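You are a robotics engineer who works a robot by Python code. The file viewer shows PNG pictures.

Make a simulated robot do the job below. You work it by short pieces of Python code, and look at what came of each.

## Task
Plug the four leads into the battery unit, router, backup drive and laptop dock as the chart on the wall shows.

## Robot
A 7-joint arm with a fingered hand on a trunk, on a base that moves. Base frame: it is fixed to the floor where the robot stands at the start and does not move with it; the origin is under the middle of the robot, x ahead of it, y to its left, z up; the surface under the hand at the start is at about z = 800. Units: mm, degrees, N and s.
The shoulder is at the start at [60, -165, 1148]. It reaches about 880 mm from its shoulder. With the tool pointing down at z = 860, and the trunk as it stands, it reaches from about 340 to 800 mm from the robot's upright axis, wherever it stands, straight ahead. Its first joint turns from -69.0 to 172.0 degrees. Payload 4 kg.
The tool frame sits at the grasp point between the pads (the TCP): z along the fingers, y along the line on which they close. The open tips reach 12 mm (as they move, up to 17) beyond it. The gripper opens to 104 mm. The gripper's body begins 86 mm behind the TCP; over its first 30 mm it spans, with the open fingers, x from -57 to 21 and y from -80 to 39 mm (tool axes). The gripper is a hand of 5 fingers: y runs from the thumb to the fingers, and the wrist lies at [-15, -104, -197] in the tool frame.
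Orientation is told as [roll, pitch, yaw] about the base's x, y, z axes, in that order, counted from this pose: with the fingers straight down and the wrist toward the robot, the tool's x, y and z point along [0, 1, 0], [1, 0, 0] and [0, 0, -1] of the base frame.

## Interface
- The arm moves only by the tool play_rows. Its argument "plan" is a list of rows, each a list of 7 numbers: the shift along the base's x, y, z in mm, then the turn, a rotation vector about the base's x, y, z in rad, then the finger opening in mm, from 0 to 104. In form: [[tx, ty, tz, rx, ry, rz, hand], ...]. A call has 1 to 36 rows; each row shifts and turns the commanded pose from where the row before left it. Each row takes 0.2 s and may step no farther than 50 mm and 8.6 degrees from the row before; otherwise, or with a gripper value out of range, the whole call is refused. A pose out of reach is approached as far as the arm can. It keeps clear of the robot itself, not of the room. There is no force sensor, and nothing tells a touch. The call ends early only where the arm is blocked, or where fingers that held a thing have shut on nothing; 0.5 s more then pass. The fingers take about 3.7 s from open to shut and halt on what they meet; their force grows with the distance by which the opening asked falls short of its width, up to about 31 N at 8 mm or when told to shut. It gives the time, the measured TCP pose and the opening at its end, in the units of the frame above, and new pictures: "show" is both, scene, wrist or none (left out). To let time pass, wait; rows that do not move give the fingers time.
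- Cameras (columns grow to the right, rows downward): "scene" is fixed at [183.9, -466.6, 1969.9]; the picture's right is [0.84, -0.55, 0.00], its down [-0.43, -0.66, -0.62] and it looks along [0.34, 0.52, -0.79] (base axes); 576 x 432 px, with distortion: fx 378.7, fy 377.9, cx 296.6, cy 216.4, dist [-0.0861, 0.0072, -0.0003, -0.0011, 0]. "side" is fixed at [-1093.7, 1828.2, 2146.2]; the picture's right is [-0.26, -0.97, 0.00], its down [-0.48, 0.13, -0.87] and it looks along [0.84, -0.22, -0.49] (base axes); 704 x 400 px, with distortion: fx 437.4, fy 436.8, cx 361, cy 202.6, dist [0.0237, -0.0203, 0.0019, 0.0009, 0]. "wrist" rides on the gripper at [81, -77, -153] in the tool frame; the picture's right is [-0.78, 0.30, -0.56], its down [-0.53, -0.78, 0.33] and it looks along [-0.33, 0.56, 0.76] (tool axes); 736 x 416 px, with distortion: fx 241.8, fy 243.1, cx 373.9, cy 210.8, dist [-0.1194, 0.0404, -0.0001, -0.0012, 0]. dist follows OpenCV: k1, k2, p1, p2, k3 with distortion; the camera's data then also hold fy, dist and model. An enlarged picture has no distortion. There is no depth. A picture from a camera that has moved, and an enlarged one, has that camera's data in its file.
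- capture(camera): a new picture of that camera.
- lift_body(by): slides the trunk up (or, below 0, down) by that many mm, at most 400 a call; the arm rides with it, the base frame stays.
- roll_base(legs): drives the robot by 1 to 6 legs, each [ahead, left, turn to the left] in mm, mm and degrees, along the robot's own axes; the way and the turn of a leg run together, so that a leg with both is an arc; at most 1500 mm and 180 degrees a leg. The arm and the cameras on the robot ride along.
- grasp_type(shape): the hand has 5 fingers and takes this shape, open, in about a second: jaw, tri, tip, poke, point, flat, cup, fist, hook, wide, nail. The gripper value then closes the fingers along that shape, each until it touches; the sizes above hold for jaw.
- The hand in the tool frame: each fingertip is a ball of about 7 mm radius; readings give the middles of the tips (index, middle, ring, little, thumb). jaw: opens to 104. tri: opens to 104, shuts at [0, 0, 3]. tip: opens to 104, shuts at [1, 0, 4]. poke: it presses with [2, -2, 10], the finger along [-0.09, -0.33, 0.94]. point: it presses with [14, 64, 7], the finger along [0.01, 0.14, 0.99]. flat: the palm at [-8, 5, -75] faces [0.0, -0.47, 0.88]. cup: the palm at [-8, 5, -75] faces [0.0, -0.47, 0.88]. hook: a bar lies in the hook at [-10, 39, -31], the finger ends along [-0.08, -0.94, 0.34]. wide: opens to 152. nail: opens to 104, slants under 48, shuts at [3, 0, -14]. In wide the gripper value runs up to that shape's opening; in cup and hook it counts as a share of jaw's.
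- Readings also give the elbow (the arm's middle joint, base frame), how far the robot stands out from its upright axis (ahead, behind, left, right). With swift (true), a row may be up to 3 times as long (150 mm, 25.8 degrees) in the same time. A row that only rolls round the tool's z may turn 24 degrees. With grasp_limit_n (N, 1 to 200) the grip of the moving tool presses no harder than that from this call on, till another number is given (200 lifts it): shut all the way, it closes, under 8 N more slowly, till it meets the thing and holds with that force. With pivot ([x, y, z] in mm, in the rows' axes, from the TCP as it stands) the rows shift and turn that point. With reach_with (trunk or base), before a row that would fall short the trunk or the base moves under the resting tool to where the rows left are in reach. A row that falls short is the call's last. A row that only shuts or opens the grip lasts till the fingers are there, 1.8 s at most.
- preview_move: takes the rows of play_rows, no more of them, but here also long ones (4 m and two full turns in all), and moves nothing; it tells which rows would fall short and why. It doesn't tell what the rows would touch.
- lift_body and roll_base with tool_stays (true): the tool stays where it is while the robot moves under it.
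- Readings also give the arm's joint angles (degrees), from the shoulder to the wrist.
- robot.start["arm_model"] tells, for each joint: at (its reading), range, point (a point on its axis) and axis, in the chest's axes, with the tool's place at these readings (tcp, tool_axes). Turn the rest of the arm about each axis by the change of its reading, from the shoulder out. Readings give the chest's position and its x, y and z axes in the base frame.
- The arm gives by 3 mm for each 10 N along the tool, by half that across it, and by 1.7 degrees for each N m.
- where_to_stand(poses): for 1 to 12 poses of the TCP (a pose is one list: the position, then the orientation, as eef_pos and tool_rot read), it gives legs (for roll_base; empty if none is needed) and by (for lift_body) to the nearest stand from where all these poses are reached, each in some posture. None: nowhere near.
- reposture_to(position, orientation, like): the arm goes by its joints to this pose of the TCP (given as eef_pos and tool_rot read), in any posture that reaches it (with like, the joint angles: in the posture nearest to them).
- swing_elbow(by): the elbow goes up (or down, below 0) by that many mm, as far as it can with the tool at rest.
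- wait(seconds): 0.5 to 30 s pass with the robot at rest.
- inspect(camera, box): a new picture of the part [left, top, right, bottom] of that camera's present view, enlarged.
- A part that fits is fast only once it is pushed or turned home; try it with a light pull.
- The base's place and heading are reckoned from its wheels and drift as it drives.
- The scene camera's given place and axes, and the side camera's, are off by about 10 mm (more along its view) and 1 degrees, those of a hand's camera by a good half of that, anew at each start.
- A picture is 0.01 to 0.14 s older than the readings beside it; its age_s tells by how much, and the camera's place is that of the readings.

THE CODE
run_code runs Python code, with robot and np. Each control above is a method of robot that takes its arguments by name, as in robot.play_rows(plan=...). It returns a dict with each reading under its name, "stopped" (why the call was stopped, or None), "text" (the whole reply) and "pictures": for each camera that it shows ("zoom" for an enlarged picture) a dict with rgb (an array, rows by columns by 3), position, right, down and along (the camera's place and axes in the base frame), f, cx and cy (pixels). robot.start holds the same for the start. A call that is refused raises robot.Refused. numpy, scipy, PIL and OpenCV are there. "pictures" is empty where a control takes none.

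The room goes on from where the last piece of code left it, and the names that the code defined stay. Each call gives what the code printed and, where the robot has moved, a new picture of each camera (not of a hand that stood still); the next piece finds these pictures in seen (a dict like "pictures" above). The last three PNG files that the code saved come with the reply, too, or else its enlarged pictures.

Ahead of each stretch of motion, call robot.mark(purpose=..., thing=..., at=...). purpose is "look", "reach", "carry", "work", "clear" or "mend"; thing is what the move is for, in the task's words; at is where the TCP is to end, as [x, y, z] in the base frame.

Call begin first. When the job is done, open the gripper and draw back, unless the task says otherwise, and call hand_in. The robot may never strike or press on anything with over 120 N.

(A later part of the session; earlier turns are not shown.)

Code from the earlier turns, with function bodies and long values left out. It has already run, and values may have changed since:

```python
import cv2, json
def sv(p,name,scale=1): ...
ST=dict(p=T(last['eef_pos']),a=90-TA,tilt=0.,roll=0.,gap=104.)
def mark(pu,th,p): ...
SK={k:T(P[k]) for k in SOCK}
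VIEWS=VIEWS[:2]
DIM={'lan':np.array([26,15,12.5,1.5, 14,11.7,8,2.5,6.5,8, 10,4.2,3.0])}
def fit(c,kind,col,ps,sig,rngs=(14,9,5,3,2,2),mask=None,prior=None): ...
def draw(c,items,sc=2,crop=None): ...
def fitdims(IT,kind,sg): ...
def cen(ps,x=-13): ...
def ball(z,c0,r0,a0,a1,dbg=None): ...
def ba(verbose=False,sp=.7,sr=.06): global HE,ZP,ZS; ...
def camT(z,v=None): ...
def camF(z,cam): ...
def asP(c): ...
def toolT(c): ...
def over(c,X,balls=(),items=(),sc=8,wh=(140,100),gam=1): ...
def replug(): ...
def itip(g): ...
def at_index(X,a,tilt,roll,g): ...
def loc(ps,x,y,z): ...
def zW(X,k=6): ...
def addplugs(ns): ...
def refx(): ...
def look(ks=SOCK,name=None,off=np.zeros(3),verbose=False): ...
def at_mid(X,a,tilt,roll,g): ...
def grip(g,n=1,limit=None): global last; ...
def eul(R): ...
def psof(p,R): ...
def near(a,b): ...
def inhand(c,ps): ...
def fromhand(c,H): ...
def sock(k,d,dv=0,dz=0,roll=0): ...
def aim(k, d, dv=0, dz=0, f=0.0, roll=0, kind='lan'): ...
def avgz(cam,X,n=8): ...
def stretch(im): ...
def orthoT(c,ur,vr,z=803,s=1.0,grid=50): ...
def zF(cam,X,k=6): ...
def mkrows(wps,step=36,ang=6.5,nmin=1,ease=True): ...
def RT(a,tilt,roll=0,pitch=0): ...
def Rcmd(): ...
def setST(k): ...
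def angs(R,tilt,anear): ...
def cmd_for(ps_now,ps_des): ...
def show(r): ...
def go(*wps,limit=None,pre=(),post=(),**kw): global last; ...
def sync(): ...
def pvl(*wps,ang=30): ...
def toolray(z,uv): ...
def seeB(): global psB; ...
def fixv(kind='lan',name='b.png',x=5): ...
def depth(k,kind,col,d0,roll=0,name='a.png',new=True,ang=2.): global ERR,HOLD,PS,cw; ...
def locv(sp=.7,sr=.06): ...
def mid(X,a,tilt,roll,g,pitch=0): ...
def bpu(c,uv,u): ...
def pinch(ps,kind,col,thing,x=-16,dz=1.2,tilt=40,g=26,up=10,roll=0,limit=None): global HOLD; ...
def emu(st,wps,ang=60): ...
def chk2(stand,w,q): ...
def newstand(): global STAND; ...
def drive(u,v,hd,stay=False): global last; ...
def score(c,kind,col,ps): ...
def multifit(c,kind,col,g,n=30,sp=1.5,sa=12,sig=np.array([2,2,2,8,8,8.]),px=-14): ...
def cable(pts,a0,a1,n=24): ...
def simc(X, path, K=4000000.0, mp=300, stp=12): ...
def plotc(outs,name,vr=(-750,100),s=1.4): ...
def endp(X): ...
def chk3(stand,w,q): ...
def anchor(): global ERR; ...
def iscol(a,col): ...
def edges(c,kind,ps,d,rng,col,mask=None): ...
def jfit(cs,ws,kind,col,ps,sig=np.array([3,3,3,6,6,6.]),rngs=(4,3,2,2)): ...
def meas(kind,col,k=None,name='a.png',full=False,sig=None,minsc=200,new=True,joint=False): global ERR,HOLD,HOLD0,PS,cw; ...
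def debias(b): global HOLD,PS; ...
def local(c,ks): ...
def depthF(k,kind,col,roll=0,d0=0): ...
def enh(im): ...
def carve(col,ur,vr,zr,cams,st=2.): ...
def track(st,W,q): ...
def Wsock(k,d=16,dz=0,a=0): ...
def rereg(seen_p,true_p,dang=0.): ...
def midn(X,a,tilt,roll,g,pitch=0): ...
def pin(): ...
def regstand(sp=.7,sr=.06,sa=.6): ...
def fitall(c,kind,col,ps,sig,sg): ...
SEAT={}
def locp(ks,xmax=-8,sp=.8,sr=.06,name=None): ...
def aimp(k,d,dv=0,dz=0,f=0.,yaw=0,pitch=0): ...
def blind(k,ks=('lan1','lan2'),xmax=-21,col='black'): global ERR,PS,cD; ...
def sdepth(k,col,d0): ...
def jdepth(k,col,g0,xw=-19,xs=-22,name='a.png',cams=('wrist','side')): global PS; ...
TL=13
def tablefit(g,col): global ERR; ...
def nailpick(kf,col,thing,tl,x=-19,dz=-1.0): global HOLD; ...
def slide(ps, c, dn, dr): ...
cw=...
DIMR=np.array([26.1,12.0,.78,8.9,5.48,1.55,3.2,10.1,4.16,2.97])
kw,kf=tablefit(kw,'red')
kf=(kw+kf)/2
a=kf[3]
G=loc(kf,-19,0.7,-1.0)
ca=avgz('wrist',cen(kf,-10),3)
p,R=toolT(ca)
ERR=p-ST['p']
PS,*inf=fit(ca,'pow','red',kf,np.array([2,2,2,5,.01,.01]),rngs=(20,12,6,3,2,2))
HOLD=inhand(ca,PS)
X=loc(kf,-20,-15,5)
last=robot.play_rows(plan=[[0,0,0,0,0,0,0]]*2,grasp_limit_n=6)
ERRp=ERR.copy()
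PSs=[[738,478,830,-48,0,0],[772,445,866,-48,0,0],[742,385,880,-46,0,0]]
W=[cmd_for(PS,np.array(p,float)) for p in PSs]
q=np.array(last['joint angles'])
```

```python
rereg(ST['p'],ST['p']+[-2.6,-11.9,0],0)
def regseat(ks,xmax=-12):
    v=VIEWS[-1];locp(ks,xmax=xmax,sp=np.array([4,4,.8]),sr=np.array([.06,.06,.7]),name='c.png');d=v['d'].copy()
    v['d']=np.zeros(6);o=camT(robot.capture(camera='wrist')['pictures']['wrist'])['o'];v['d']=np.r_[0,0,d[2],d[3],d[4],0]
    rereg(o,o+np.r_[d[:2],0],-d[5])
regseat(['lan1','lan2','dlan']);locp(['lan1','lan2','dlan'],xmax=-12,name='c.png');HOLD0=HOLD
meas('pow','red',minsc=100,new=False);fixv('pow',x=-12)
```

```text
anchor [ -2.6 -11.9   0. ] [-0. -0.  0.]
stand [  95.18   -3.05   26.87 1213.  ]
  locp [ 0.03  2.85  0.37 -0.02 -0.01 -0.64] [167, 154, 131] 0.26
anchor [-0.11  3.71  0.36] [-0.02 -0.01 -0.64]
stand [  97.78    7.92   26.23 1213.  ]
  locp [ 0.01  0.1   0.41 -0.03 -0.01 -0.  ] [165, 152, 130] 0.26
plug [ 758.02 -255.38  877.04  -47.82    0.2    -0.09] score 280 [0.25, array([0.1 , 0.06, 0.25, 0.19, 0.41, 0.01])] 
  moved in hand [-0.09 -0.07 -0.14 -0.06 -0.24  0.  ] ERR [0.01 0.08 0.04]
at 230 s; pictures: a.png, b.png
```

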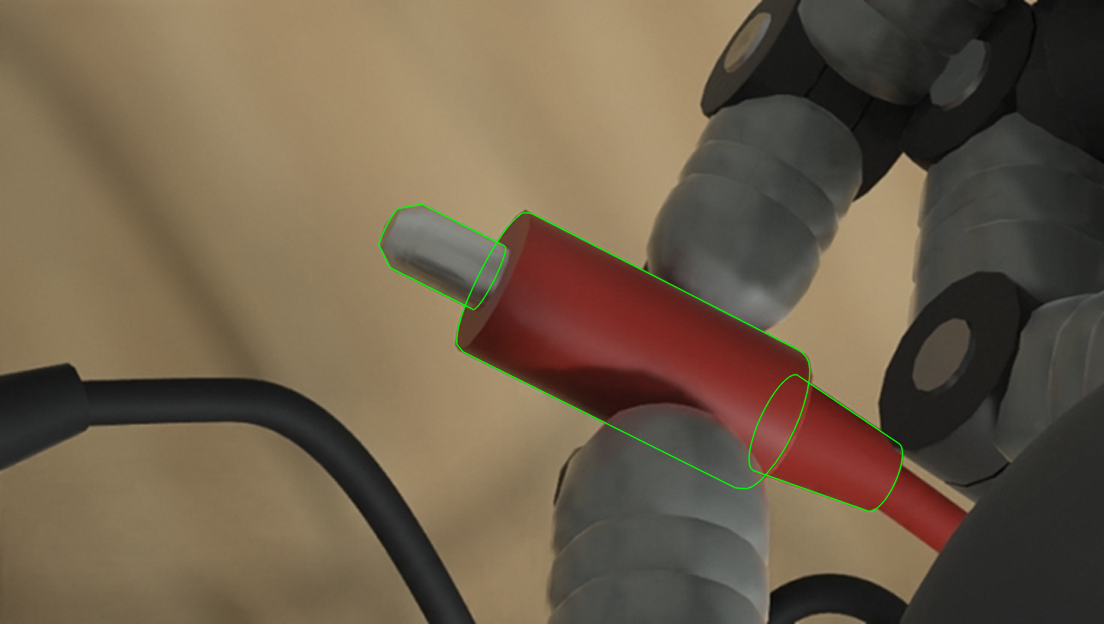

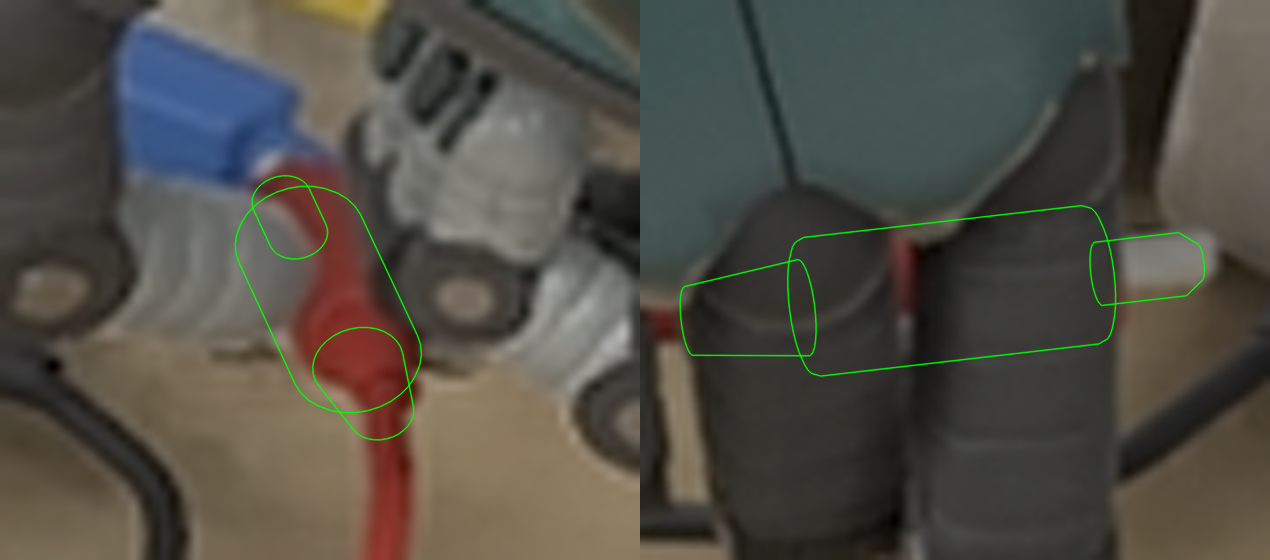

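```python
PS=slide(PS,cw,-2.5,-2.5);HOLD=inhand(cw,PS)
PSs=[[742,-370,884,-30,0,0],[738,-435,874,-10,0,0],[750,-457,855,1,0,0]]
W=[cmd_for(PS,np.array(p,float)) for p in PSs]
if pvl(*W,cmd_for(PS,sock('dpow',-12))):
    mark('carry','red lead plug to backup drive POWER',W[-1]['p'])
    go(*W,step=22,ang=5.5)
    VIEWS.append(look(ks=['dpow'],name='c.png'))
    locp(['lan2','dlan'],xmax=-6,name='c.png');d1=VIEWS[-1]['d'].copy()
    if VIEWS[-1]['ob']: locv();print('sock d',VIEWS[-1]['d']);VIEWS[-1]['d']=d1
    HOLD0=HOLD;meas('pow','red','dpow',minsc=100,new=False);pin();fixv('pow',x=-12)
```

```text
4 every row is in reach

t 233.1 stop None | tcpT [ 732.56 -458.88  841.  ] err [ 0.25 -0.03  1.  ] rerr [-0.06 -0.06 -0.05] gap 7.9 
  q [22.7, 23.1, 53.4, 79.7, -29.3, -79.9, 57.0] elbow [ 407. -190.  936.] chest z 1213.6 tips [3.0, 10.5, -14.1] [2.1, -11.9, -15.8]
dpow [0.6 1.8]
  locp [-0.22  0.08 -0.92  0.01 -0.   -0.05] [140, 195] 0.41
  view d [-0.42  0.13 -0.17  0.    0.01 -0.  ] px 0.01
sock d [-0.42  0.13 -0.17  0.    0.01 -0.  ]
plug [ 749.63 -459.49  852.76    3.71   -0.87    0.01] score 239 [0.2, array([0.03, 0.11, 0.24, 0.19, 0.44, 0.01])] 
  moved in hand [-1.17 -0.43 -3.01  2.76 -0.98 -0.  ] ERR [ 0.84 -1.96  0.77]
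  tip-socket [-60.48  -1.09   6.37] shoulder [-69.36  -1.67   6.51]
  pinch in plug [-17.37   0.32   2.23] tips [3.0, 10.5, -14.1] [2.1, -11.9, -15.8] mid z -56.5
at 235 s; pictures: scene, wrist, side, c.png, a.png, b.png
```

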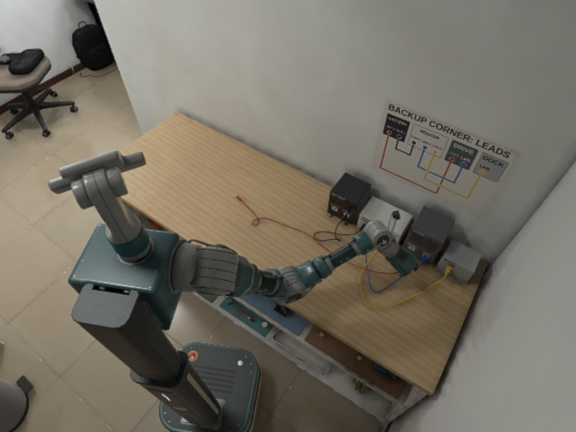

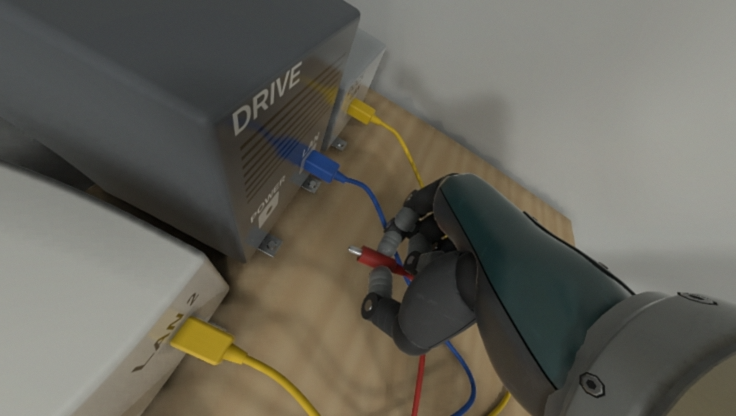

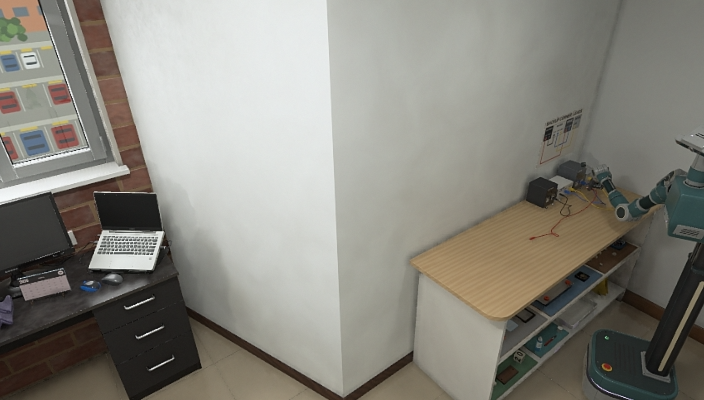

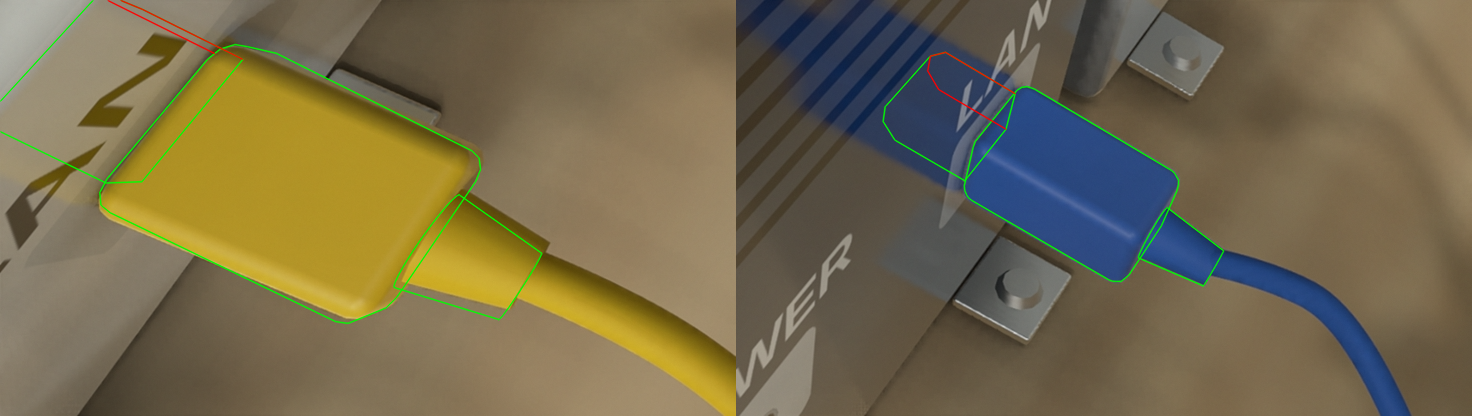

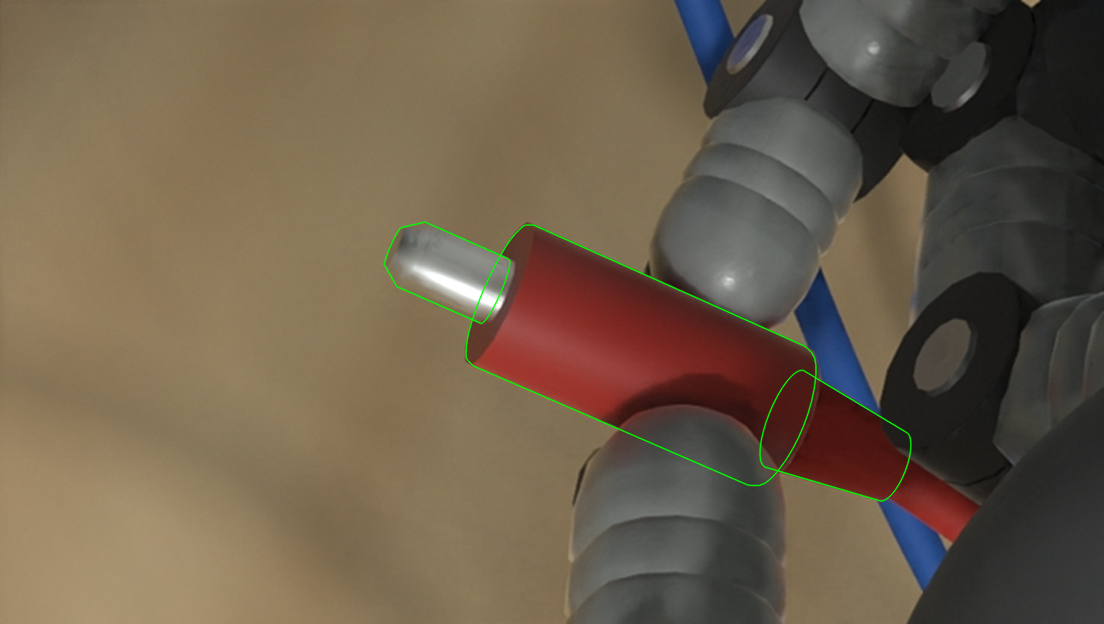

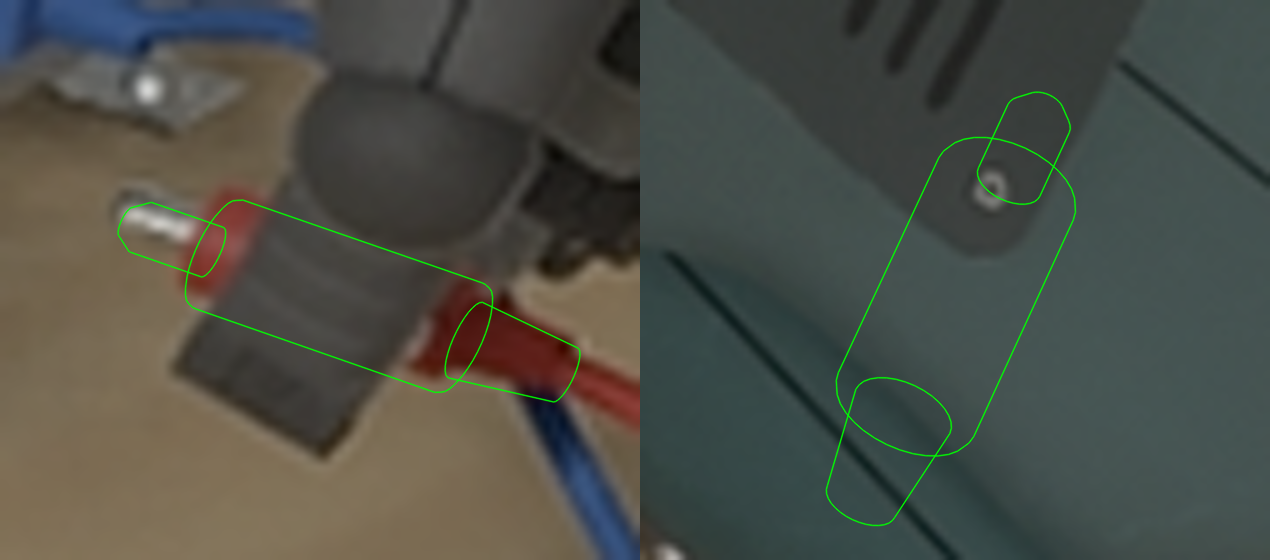

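```python
locv();HOLD0=HOLD;meas('pow','red','dpow',minsc=100,new=False)
PS=slide(PS,cw,-1.3,-1.2);HOLD=inhand(cw,PS);print(PS);pin();fixv('pow',x=-12,name='d.png')
for k,kind,col in [('dlan','lan','blue'),('lan2','lan','yellow'),('klan','lan','yellow')]:
    g=SEAT[k][2] if k in SEAT else sock(k,-.2,roll=90);c=camT(zW(cen(g,-14)));q,*inf=fit(c,kind,col,g,np.array([.3,.3,.05,1.5,1.5,.3]),rngs=(14,9,5,3,2,2));print(k,q[:3]-SK[k],q[3:],inf[:2])
    SEAT[k]=(kind,col,q)
W=[aimp('dpow',-25,0,2,f=.8,yaw=0,pitch=0.3),aimp('dpow',-3.0,0.,0.3,f=1,yaw=0,pitch=0.3)]
mark('carry','red lead plug to backup drive POWER',W[-1]['p'])
go(*W,step=13)
blind('dpow',ks=['lan2','dlan','klan'],xmax=-24)
```

```text
view d [-0.42  0.13 -0.17  0.    0.01 -0.  ] px 0.01
plug [ 750.01 -460.05  851.8     1.12   -2.72    0.01] score 242 [0.23, array([0.03, 0.12, 0.25, 0.24, 0.52, 0.01])] 
  moved in hand [ 0.4  -0.56 -0.95 -2.59 -1.84  0.  ] ERR [ 0.83 -1.95  0.77]
  tip-socket [-60.08  -2.05   5.13] shoulder [-68.97  -2.22   5.55]
[ 750.29 -459.52  852.95    1.2    -2.53    0.  ]
  pinch in plug [-18.09  -0.38   1.51] tips [3.0, 10.5, -14.1] [2.1, -11.9, -15.8] mid z -56.5
dlan [ 0.37 -0.55  0.06] [-2.1  -1.92 89.84] [227, 0.26]
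lan2 [ 0.35 -0.06  0.07] [ 0.2  -1.12 90.94] [347, 0.31]
klan [ 0.33 -0.85  0.07] [-2.33 -1.37 89.53] [175, 0.25]
t 238.1 stop None | tcpT [ 789.14 -456.39  831.6 ] err [-0.57  0.4  -1.13] rerr [ 0.2   0.18 -0.26] gap 7.9 
  q [30.2, 26.8, 49.7, 65.1, -32.8, -72.9, 64.9] elbow [ 442. -195.  963.] chest z 1213.6 tips [2.7, 10.3, -13.7] [2.6, -13.0, -15.0]

  locp [-0.81 -0.63 -0.25 -0.03  0.01 -0.05] [129, 57, 68] 0.24
  tip-socket [-2.04  1.08 -0.87] [-0.1   0.13  0.25] ERR [ 1.75 -0.77 -0.33]
at 239 s; pictures: scene, wrist, side, d.png, a.png, b.png
```

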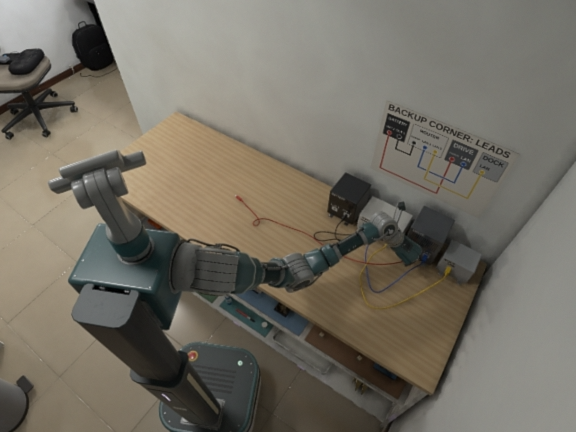

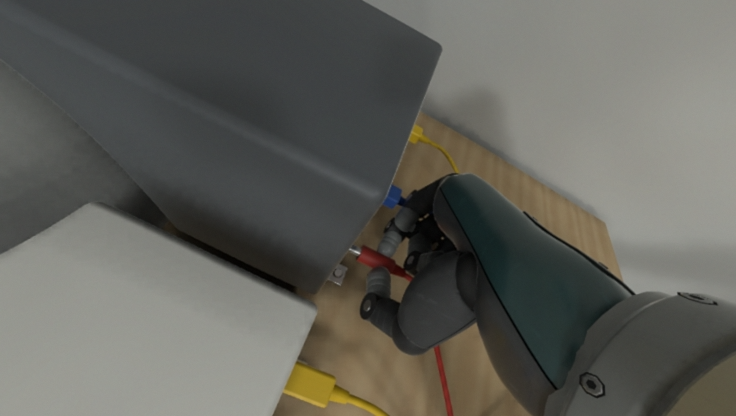

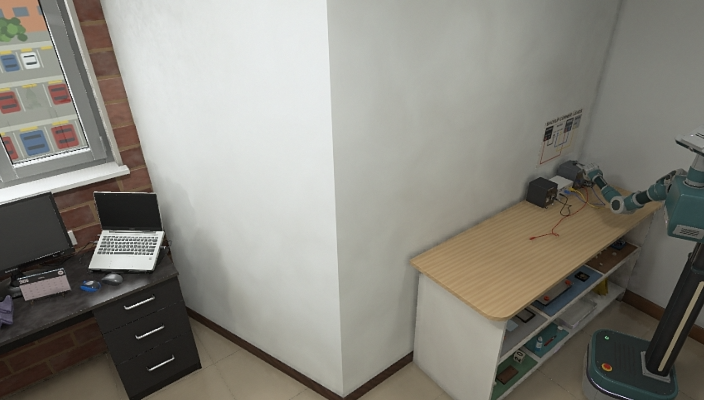

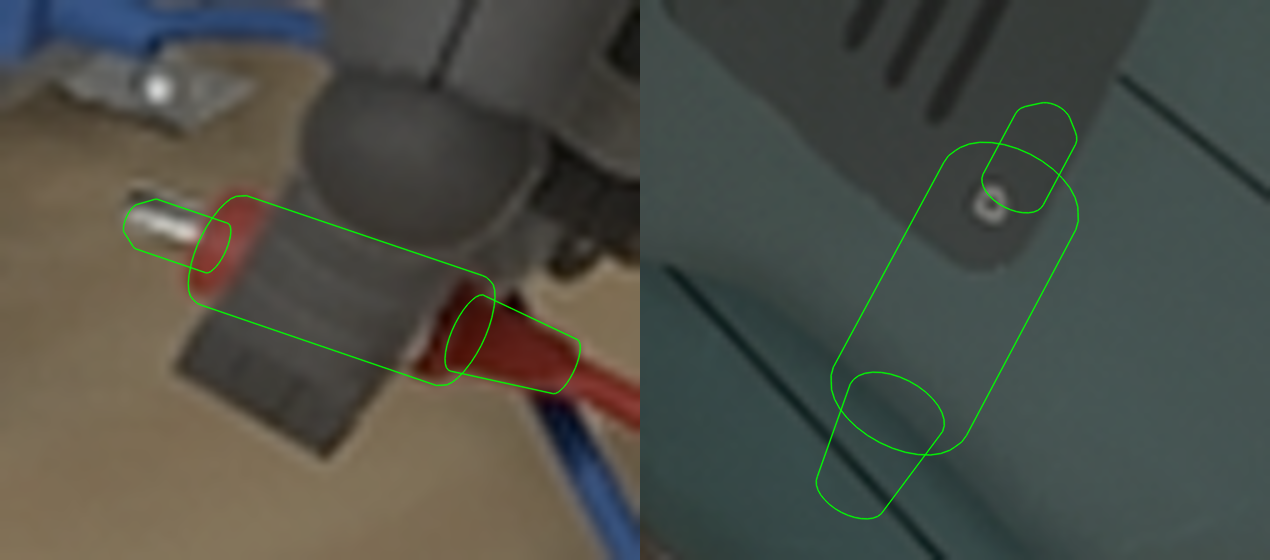

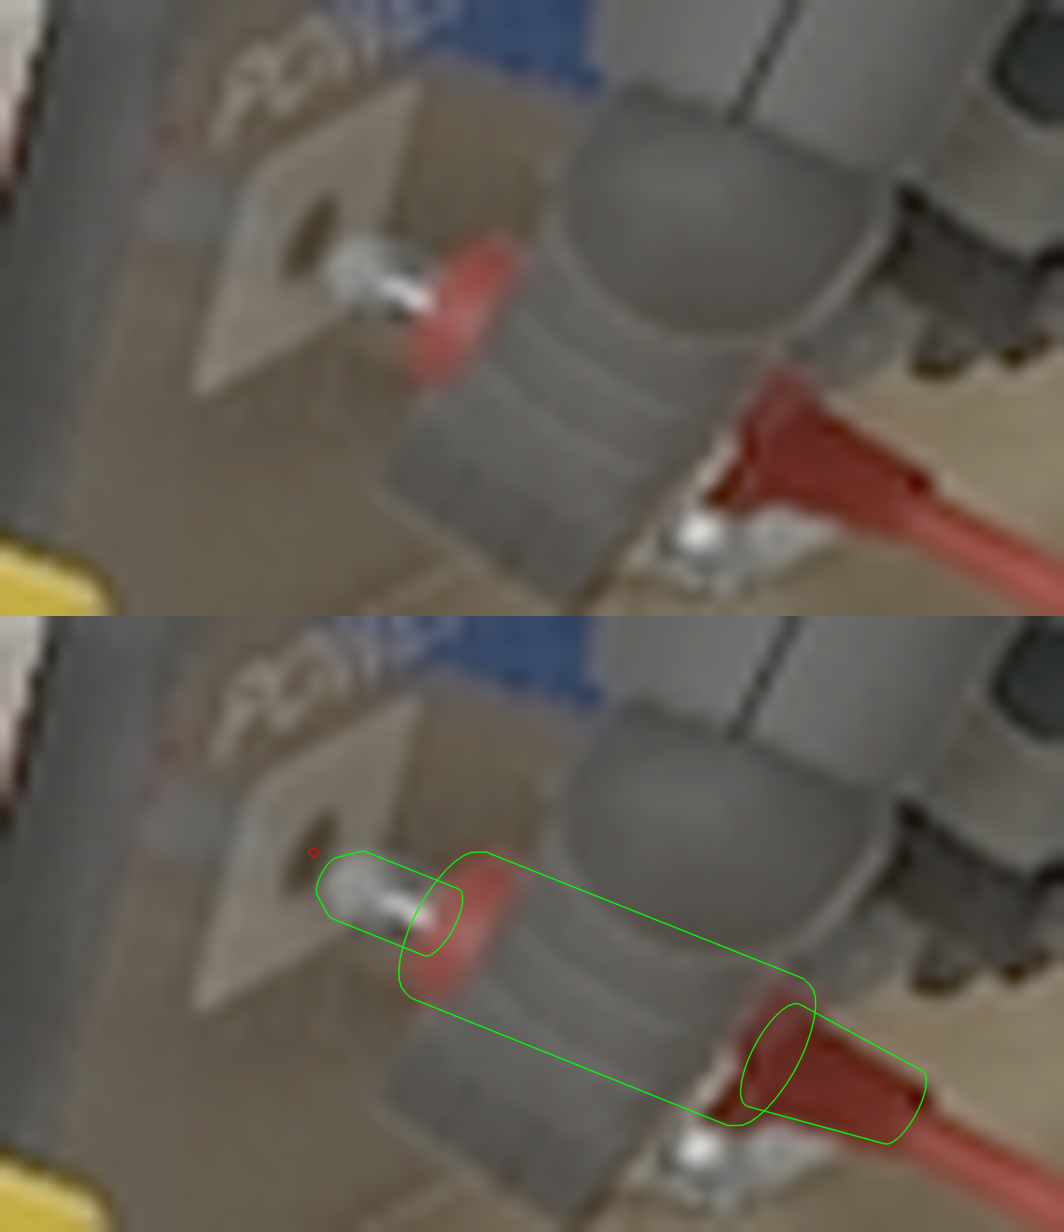

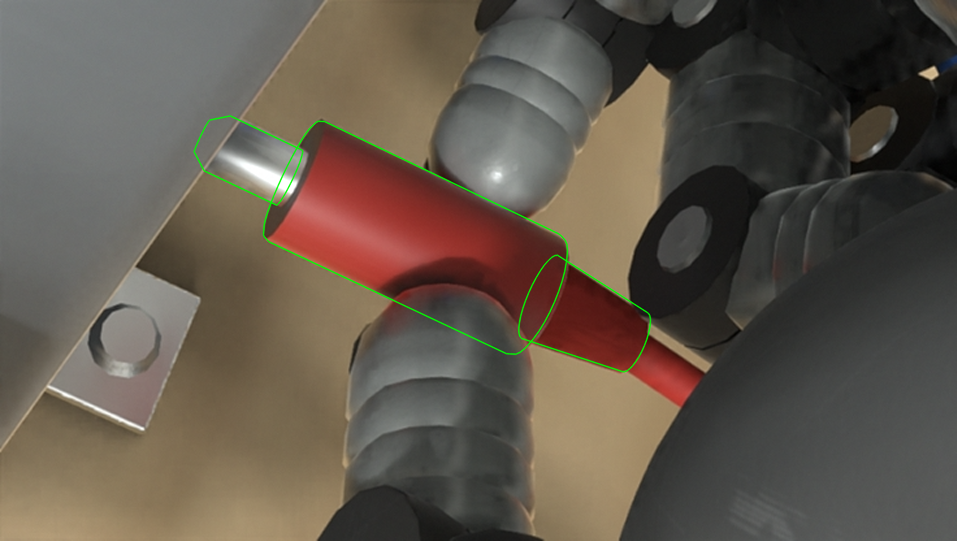

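```python
w=aimp('dpow',1.5,0.3,0.0,f=1,yaw=0,pitch=-1.2);ERR0=ERR.copy()
W=[aimp('dpow',-0.7,0.3,0.0,f=1,yaw=0,pitch=-1.2),w,dict(p=w['p']+[7,1.4,-0.3])]
mark('work','red lead plug into backup drive POWER',W[-1]['p'])
go(*W,step=2.2,limit=12)
blind('dpow',ks=['lan2'],xmax=-22)
x=jdepth('dpow','red',[-4.5,0,0],xw=-3,xs=1,name='c.png')
```

```text
t 240.8 stop None | tcpT [ 798.85 -458.54  832.  ] err [-1.1  -2.32 -1.89] rerr [0.17 0.05 0.04] gap 7.4 
  q [32.3, 28.3, 48.4, 61.2, -33.7, -72.7, 65.2] elbow [ 454. -202.  972.] chest z 1213.6 tips [2.7, 10.3, -13.7] [2.6, -11.2, -15.7]

  locp [ 0.98 -1.27 -0.75 -0.02 -0.02  0.01] [145] 0.23
  tip-socket [ 4.93 -0.66 -1.99] [ 0.2  -1.25  0.22] ERR [-1.83 -3.22 -2.  ]
dpow shoulder,yaw,pitch,dv,dz [-5.42  1.87  0.09 -0.04  0.02] [106, 10]
at 241 s; pictures: scene, wrist, side, a.png, b.png, c.png
```

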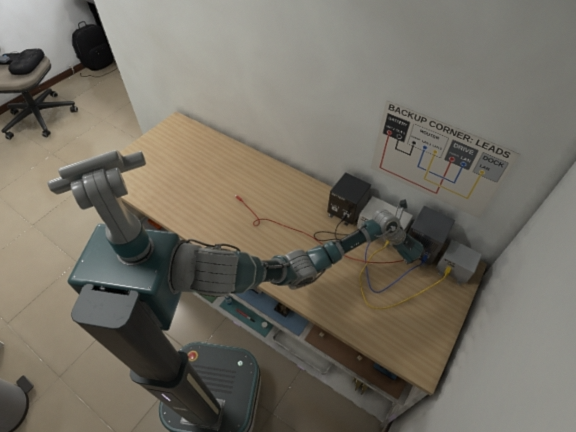

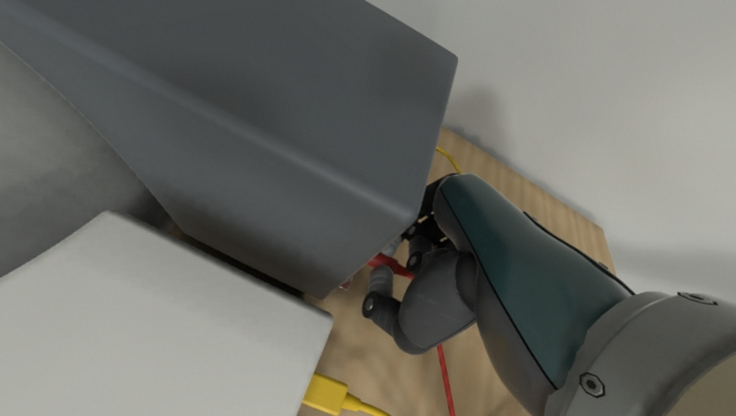

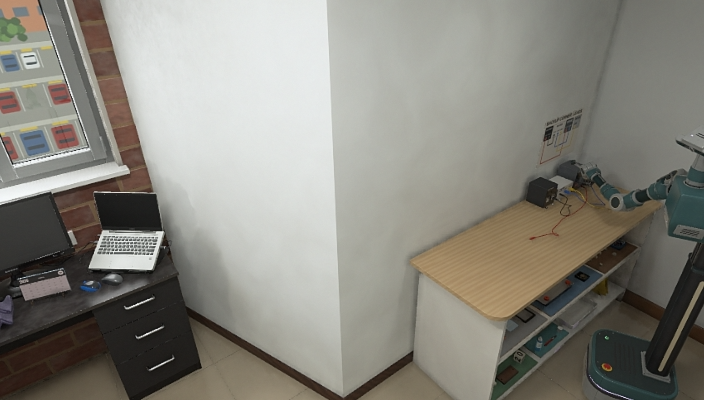

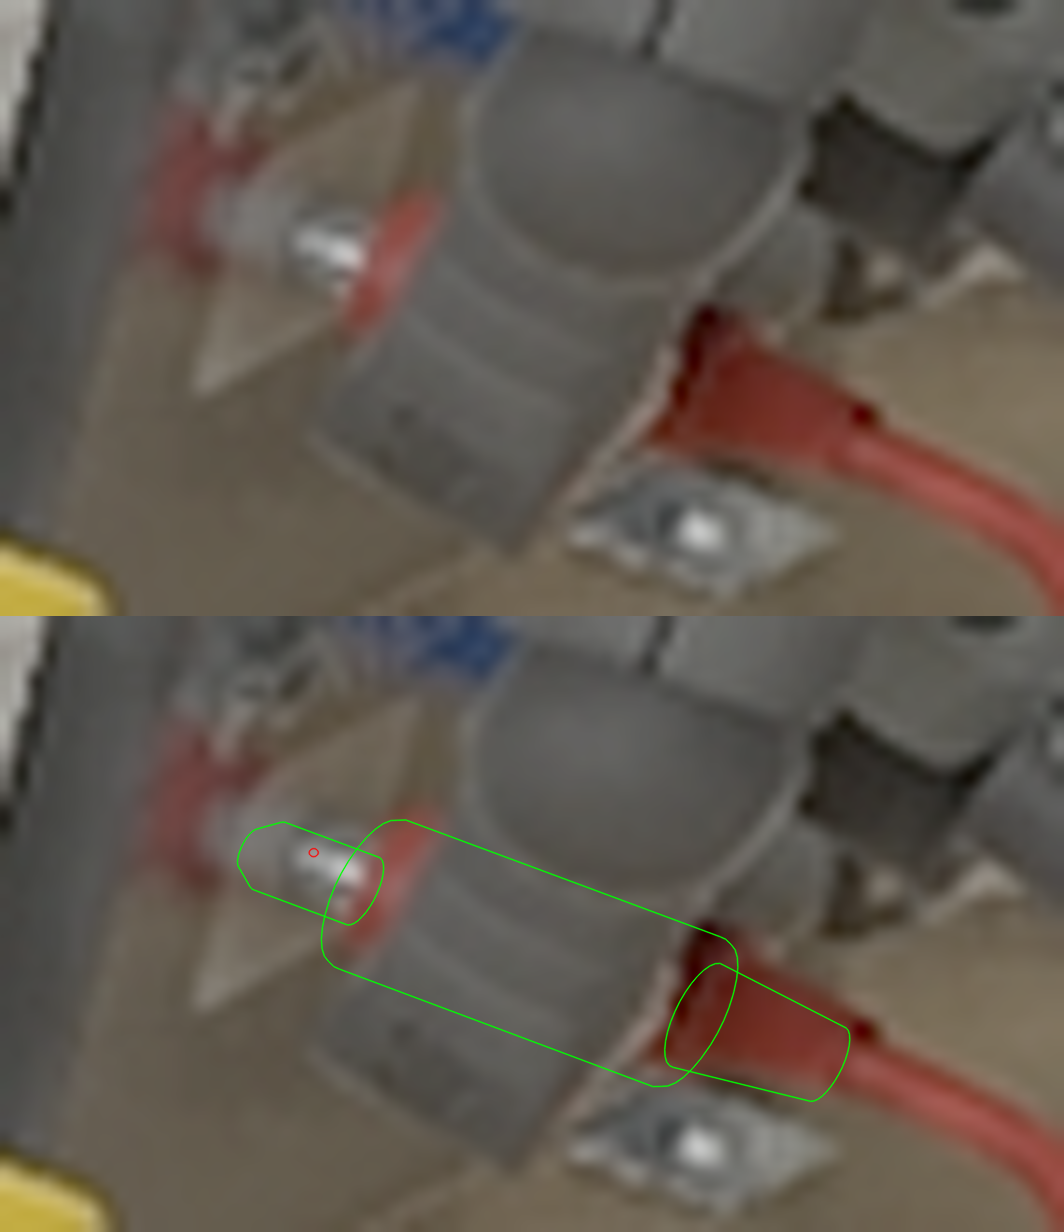

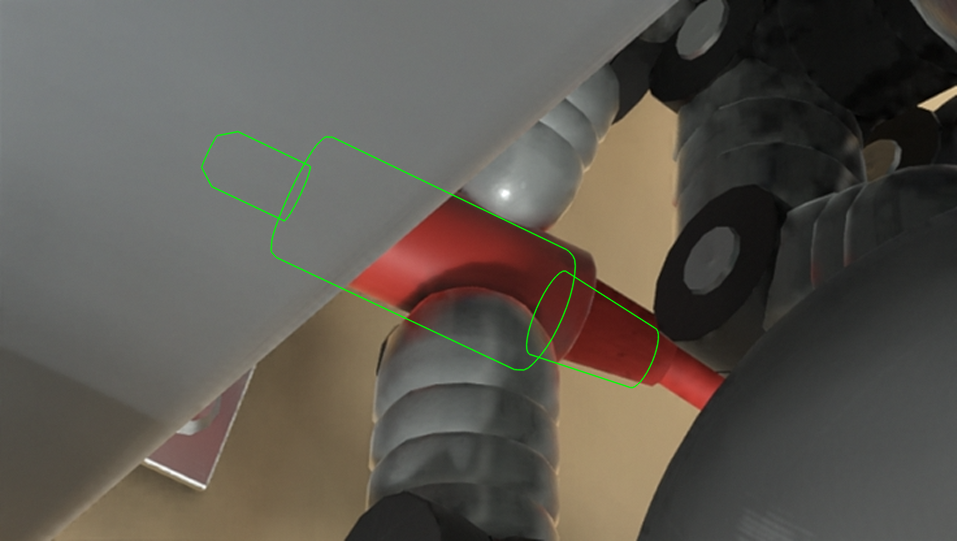

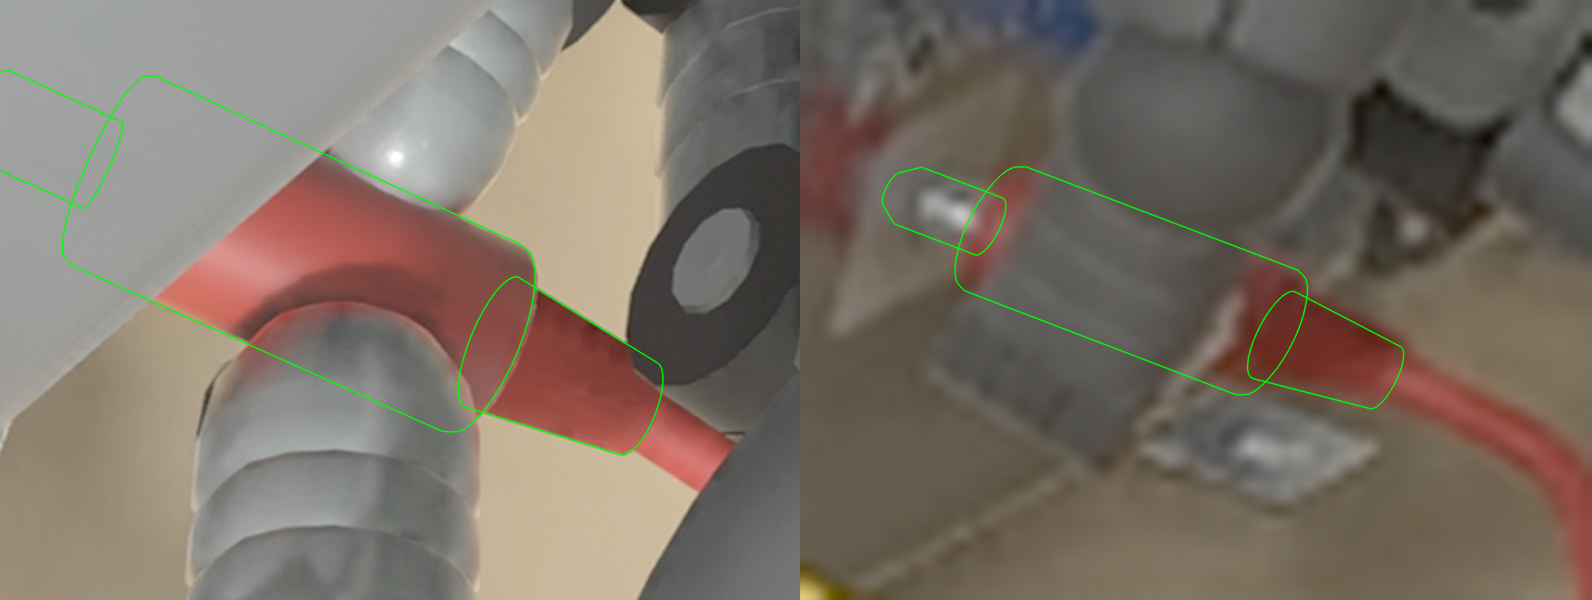

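```python
p0=ST['p'].copy()
W=[dict(p=p0+[3,1.0,-0.1]),dict(p=p0+[10.3,1.6,-0.5])]
mark('work','red lead plug into backup drive POWER',W[-1]['p'])
go(*W,step=2.2,limit=13)
blind('dpow',ks=['lan2'],xmax=-24)
x=jdepth('dpow','red',[-.3,0,0],xw=-12,xs=1,name='c.png')
```

```text
t 242.4 stop None | tcpT [ 806.35 -456.    832.7 ] err [-3.9  -1.38 -0.69] rerr [ 0.06  0.14 -0.26] gap 7.4 
  q [34.0, 29.1, 47.4, 58.3, -34.6, -72.0, 66.5] elbow [ 459. -200.  981.] chest z 1213.2 tips [4.3, 10.1, -13.7] [1.6, -10.4, -16.3]

  locp [-0.47 -1.52 -0.17 -0.02  0.    0.01] [109] 0.23
  tip-socket [13.32  0.46 -0.61] [ 0.01 -1.29  0.08] ERR [-3.75 -3.65 -0.1 ]
dpow shoulder,yaw,pitch,dv,dz [-0.35  2.34  3.53 -0.01  0.01] [56, 9]
at 242 s; pictures: scene, wrist, side, a.png, b.png, c.png
```

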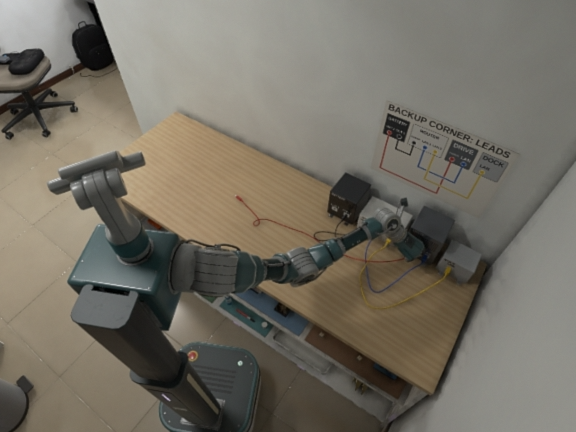

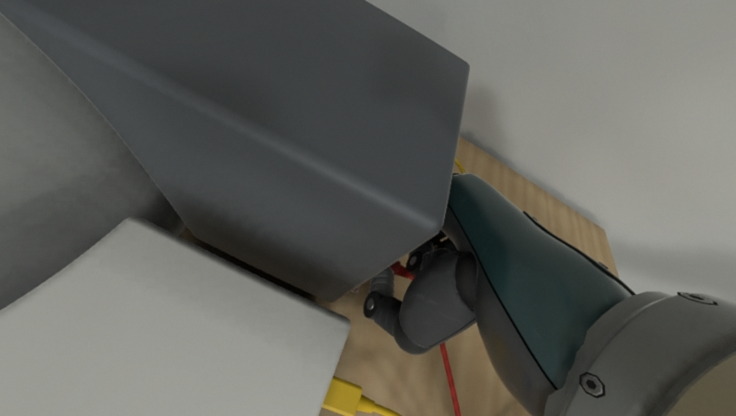

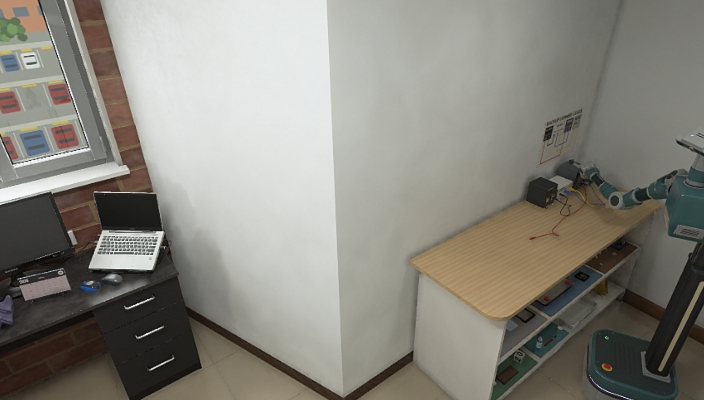

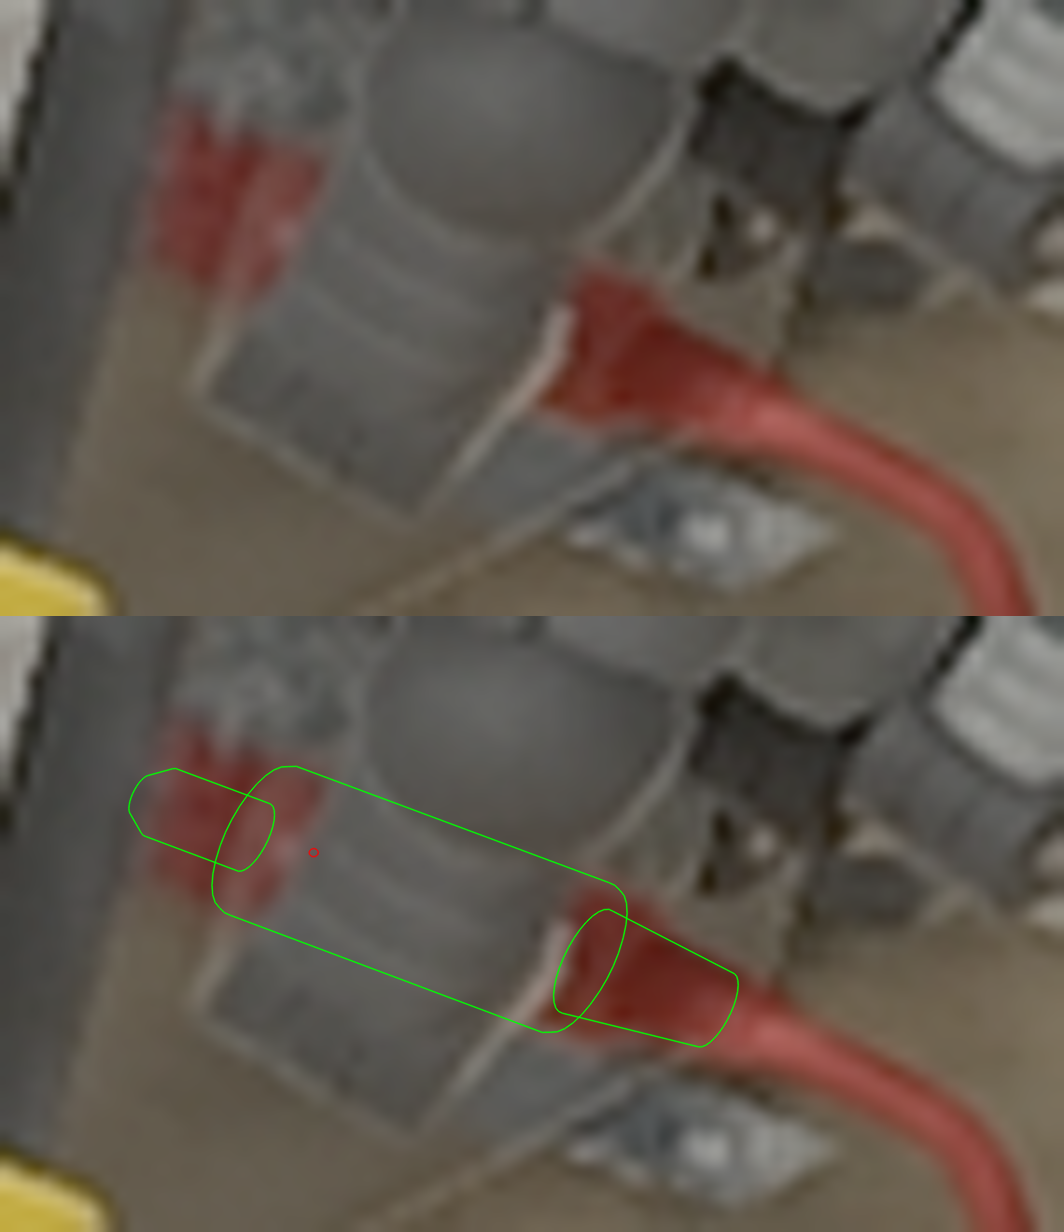

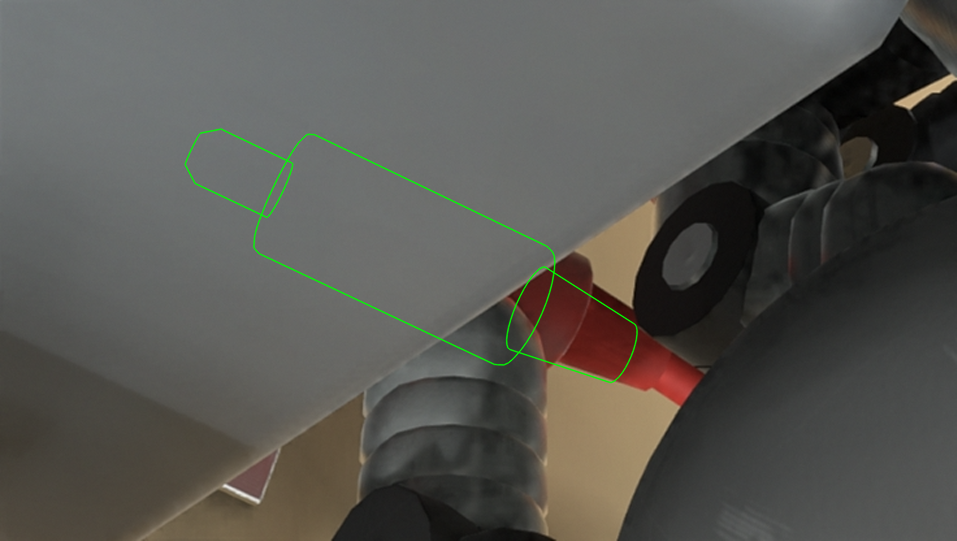

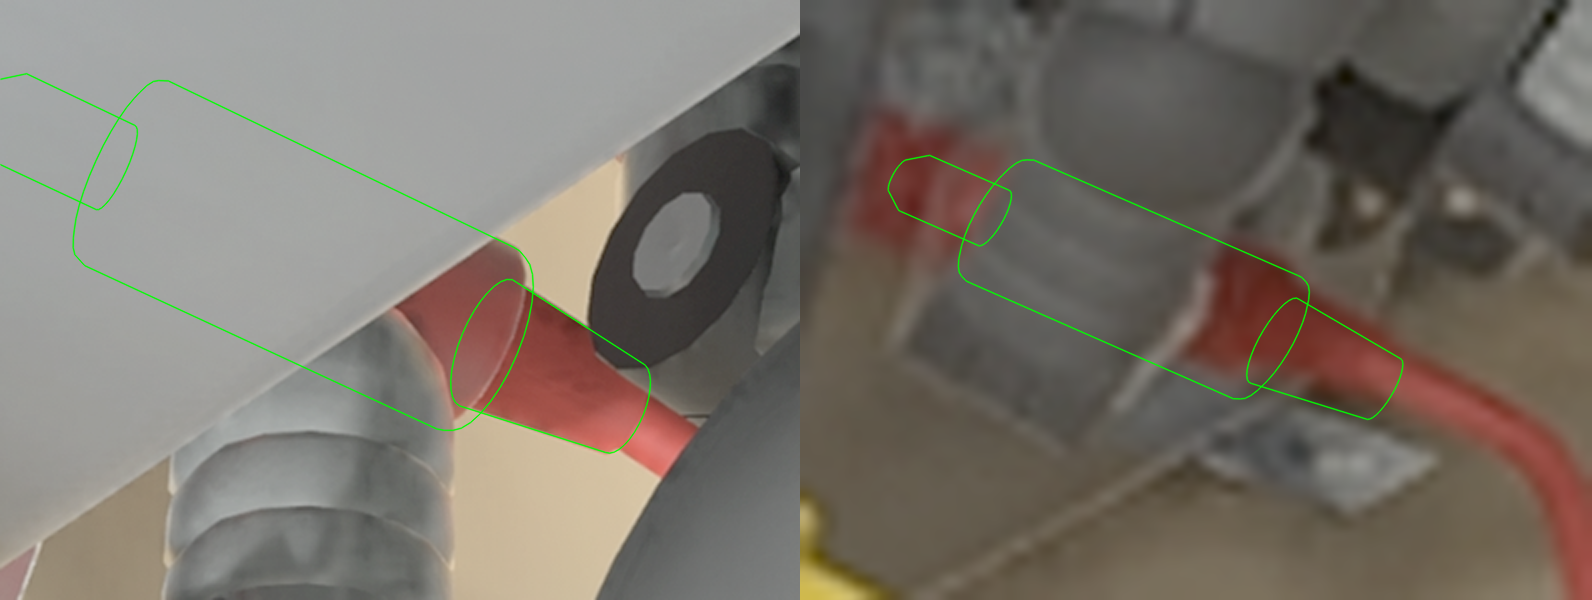

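```python
w=dict(p=ST['p']+[-10.5,-3.0,0.4])
mark('work','red lead plug in backup drive POWER (light pull)',w['p'])
go(w,step=5,limit=10)
blind('dpow',ks=['lan2'],xmax=-24)
x=jdepth('dpow','red',[0,-1,0],xw=-12,xs=1,name='c.png')
cs=zF('scene',np.array([660,-60,807.]),k=2.5);sv(orthoT(cs,(420,860),(-480,380),z=805,s=1.8),'b.png')
```

```text
t 243.7 stop None | tcpT [ 801.86 -455.21  832.3 ] err [ 2.11  2.41 -1.49] rerr [0.07 0.04 0.14] gap 6.8 
  q [32.5, 28.3, 48.3, 61.4, -33.8, -72.9, 65.2] elbow [ 456. -196.  971.] chest z 1214.3 tips [3.0, 10.5, -13.4] [3.7, -11.6, -15.2]

  locp [-0.11 -1.59 -0.56 -0.02 -0.    0.01] [125] 0.26
  tip-socket [9.45 1.77 0.56] [ 0.31 -1.17  0.16] ERR [2.91 0.54 0.62]
dpow shoulder,yaw,pitch,dv,dz [ 0.31 -3.34 -0.47  0.06 -0.02] [100, 9]
at 244 s; pictures: scene, wrist, side, a.png, c.png, b.png
```

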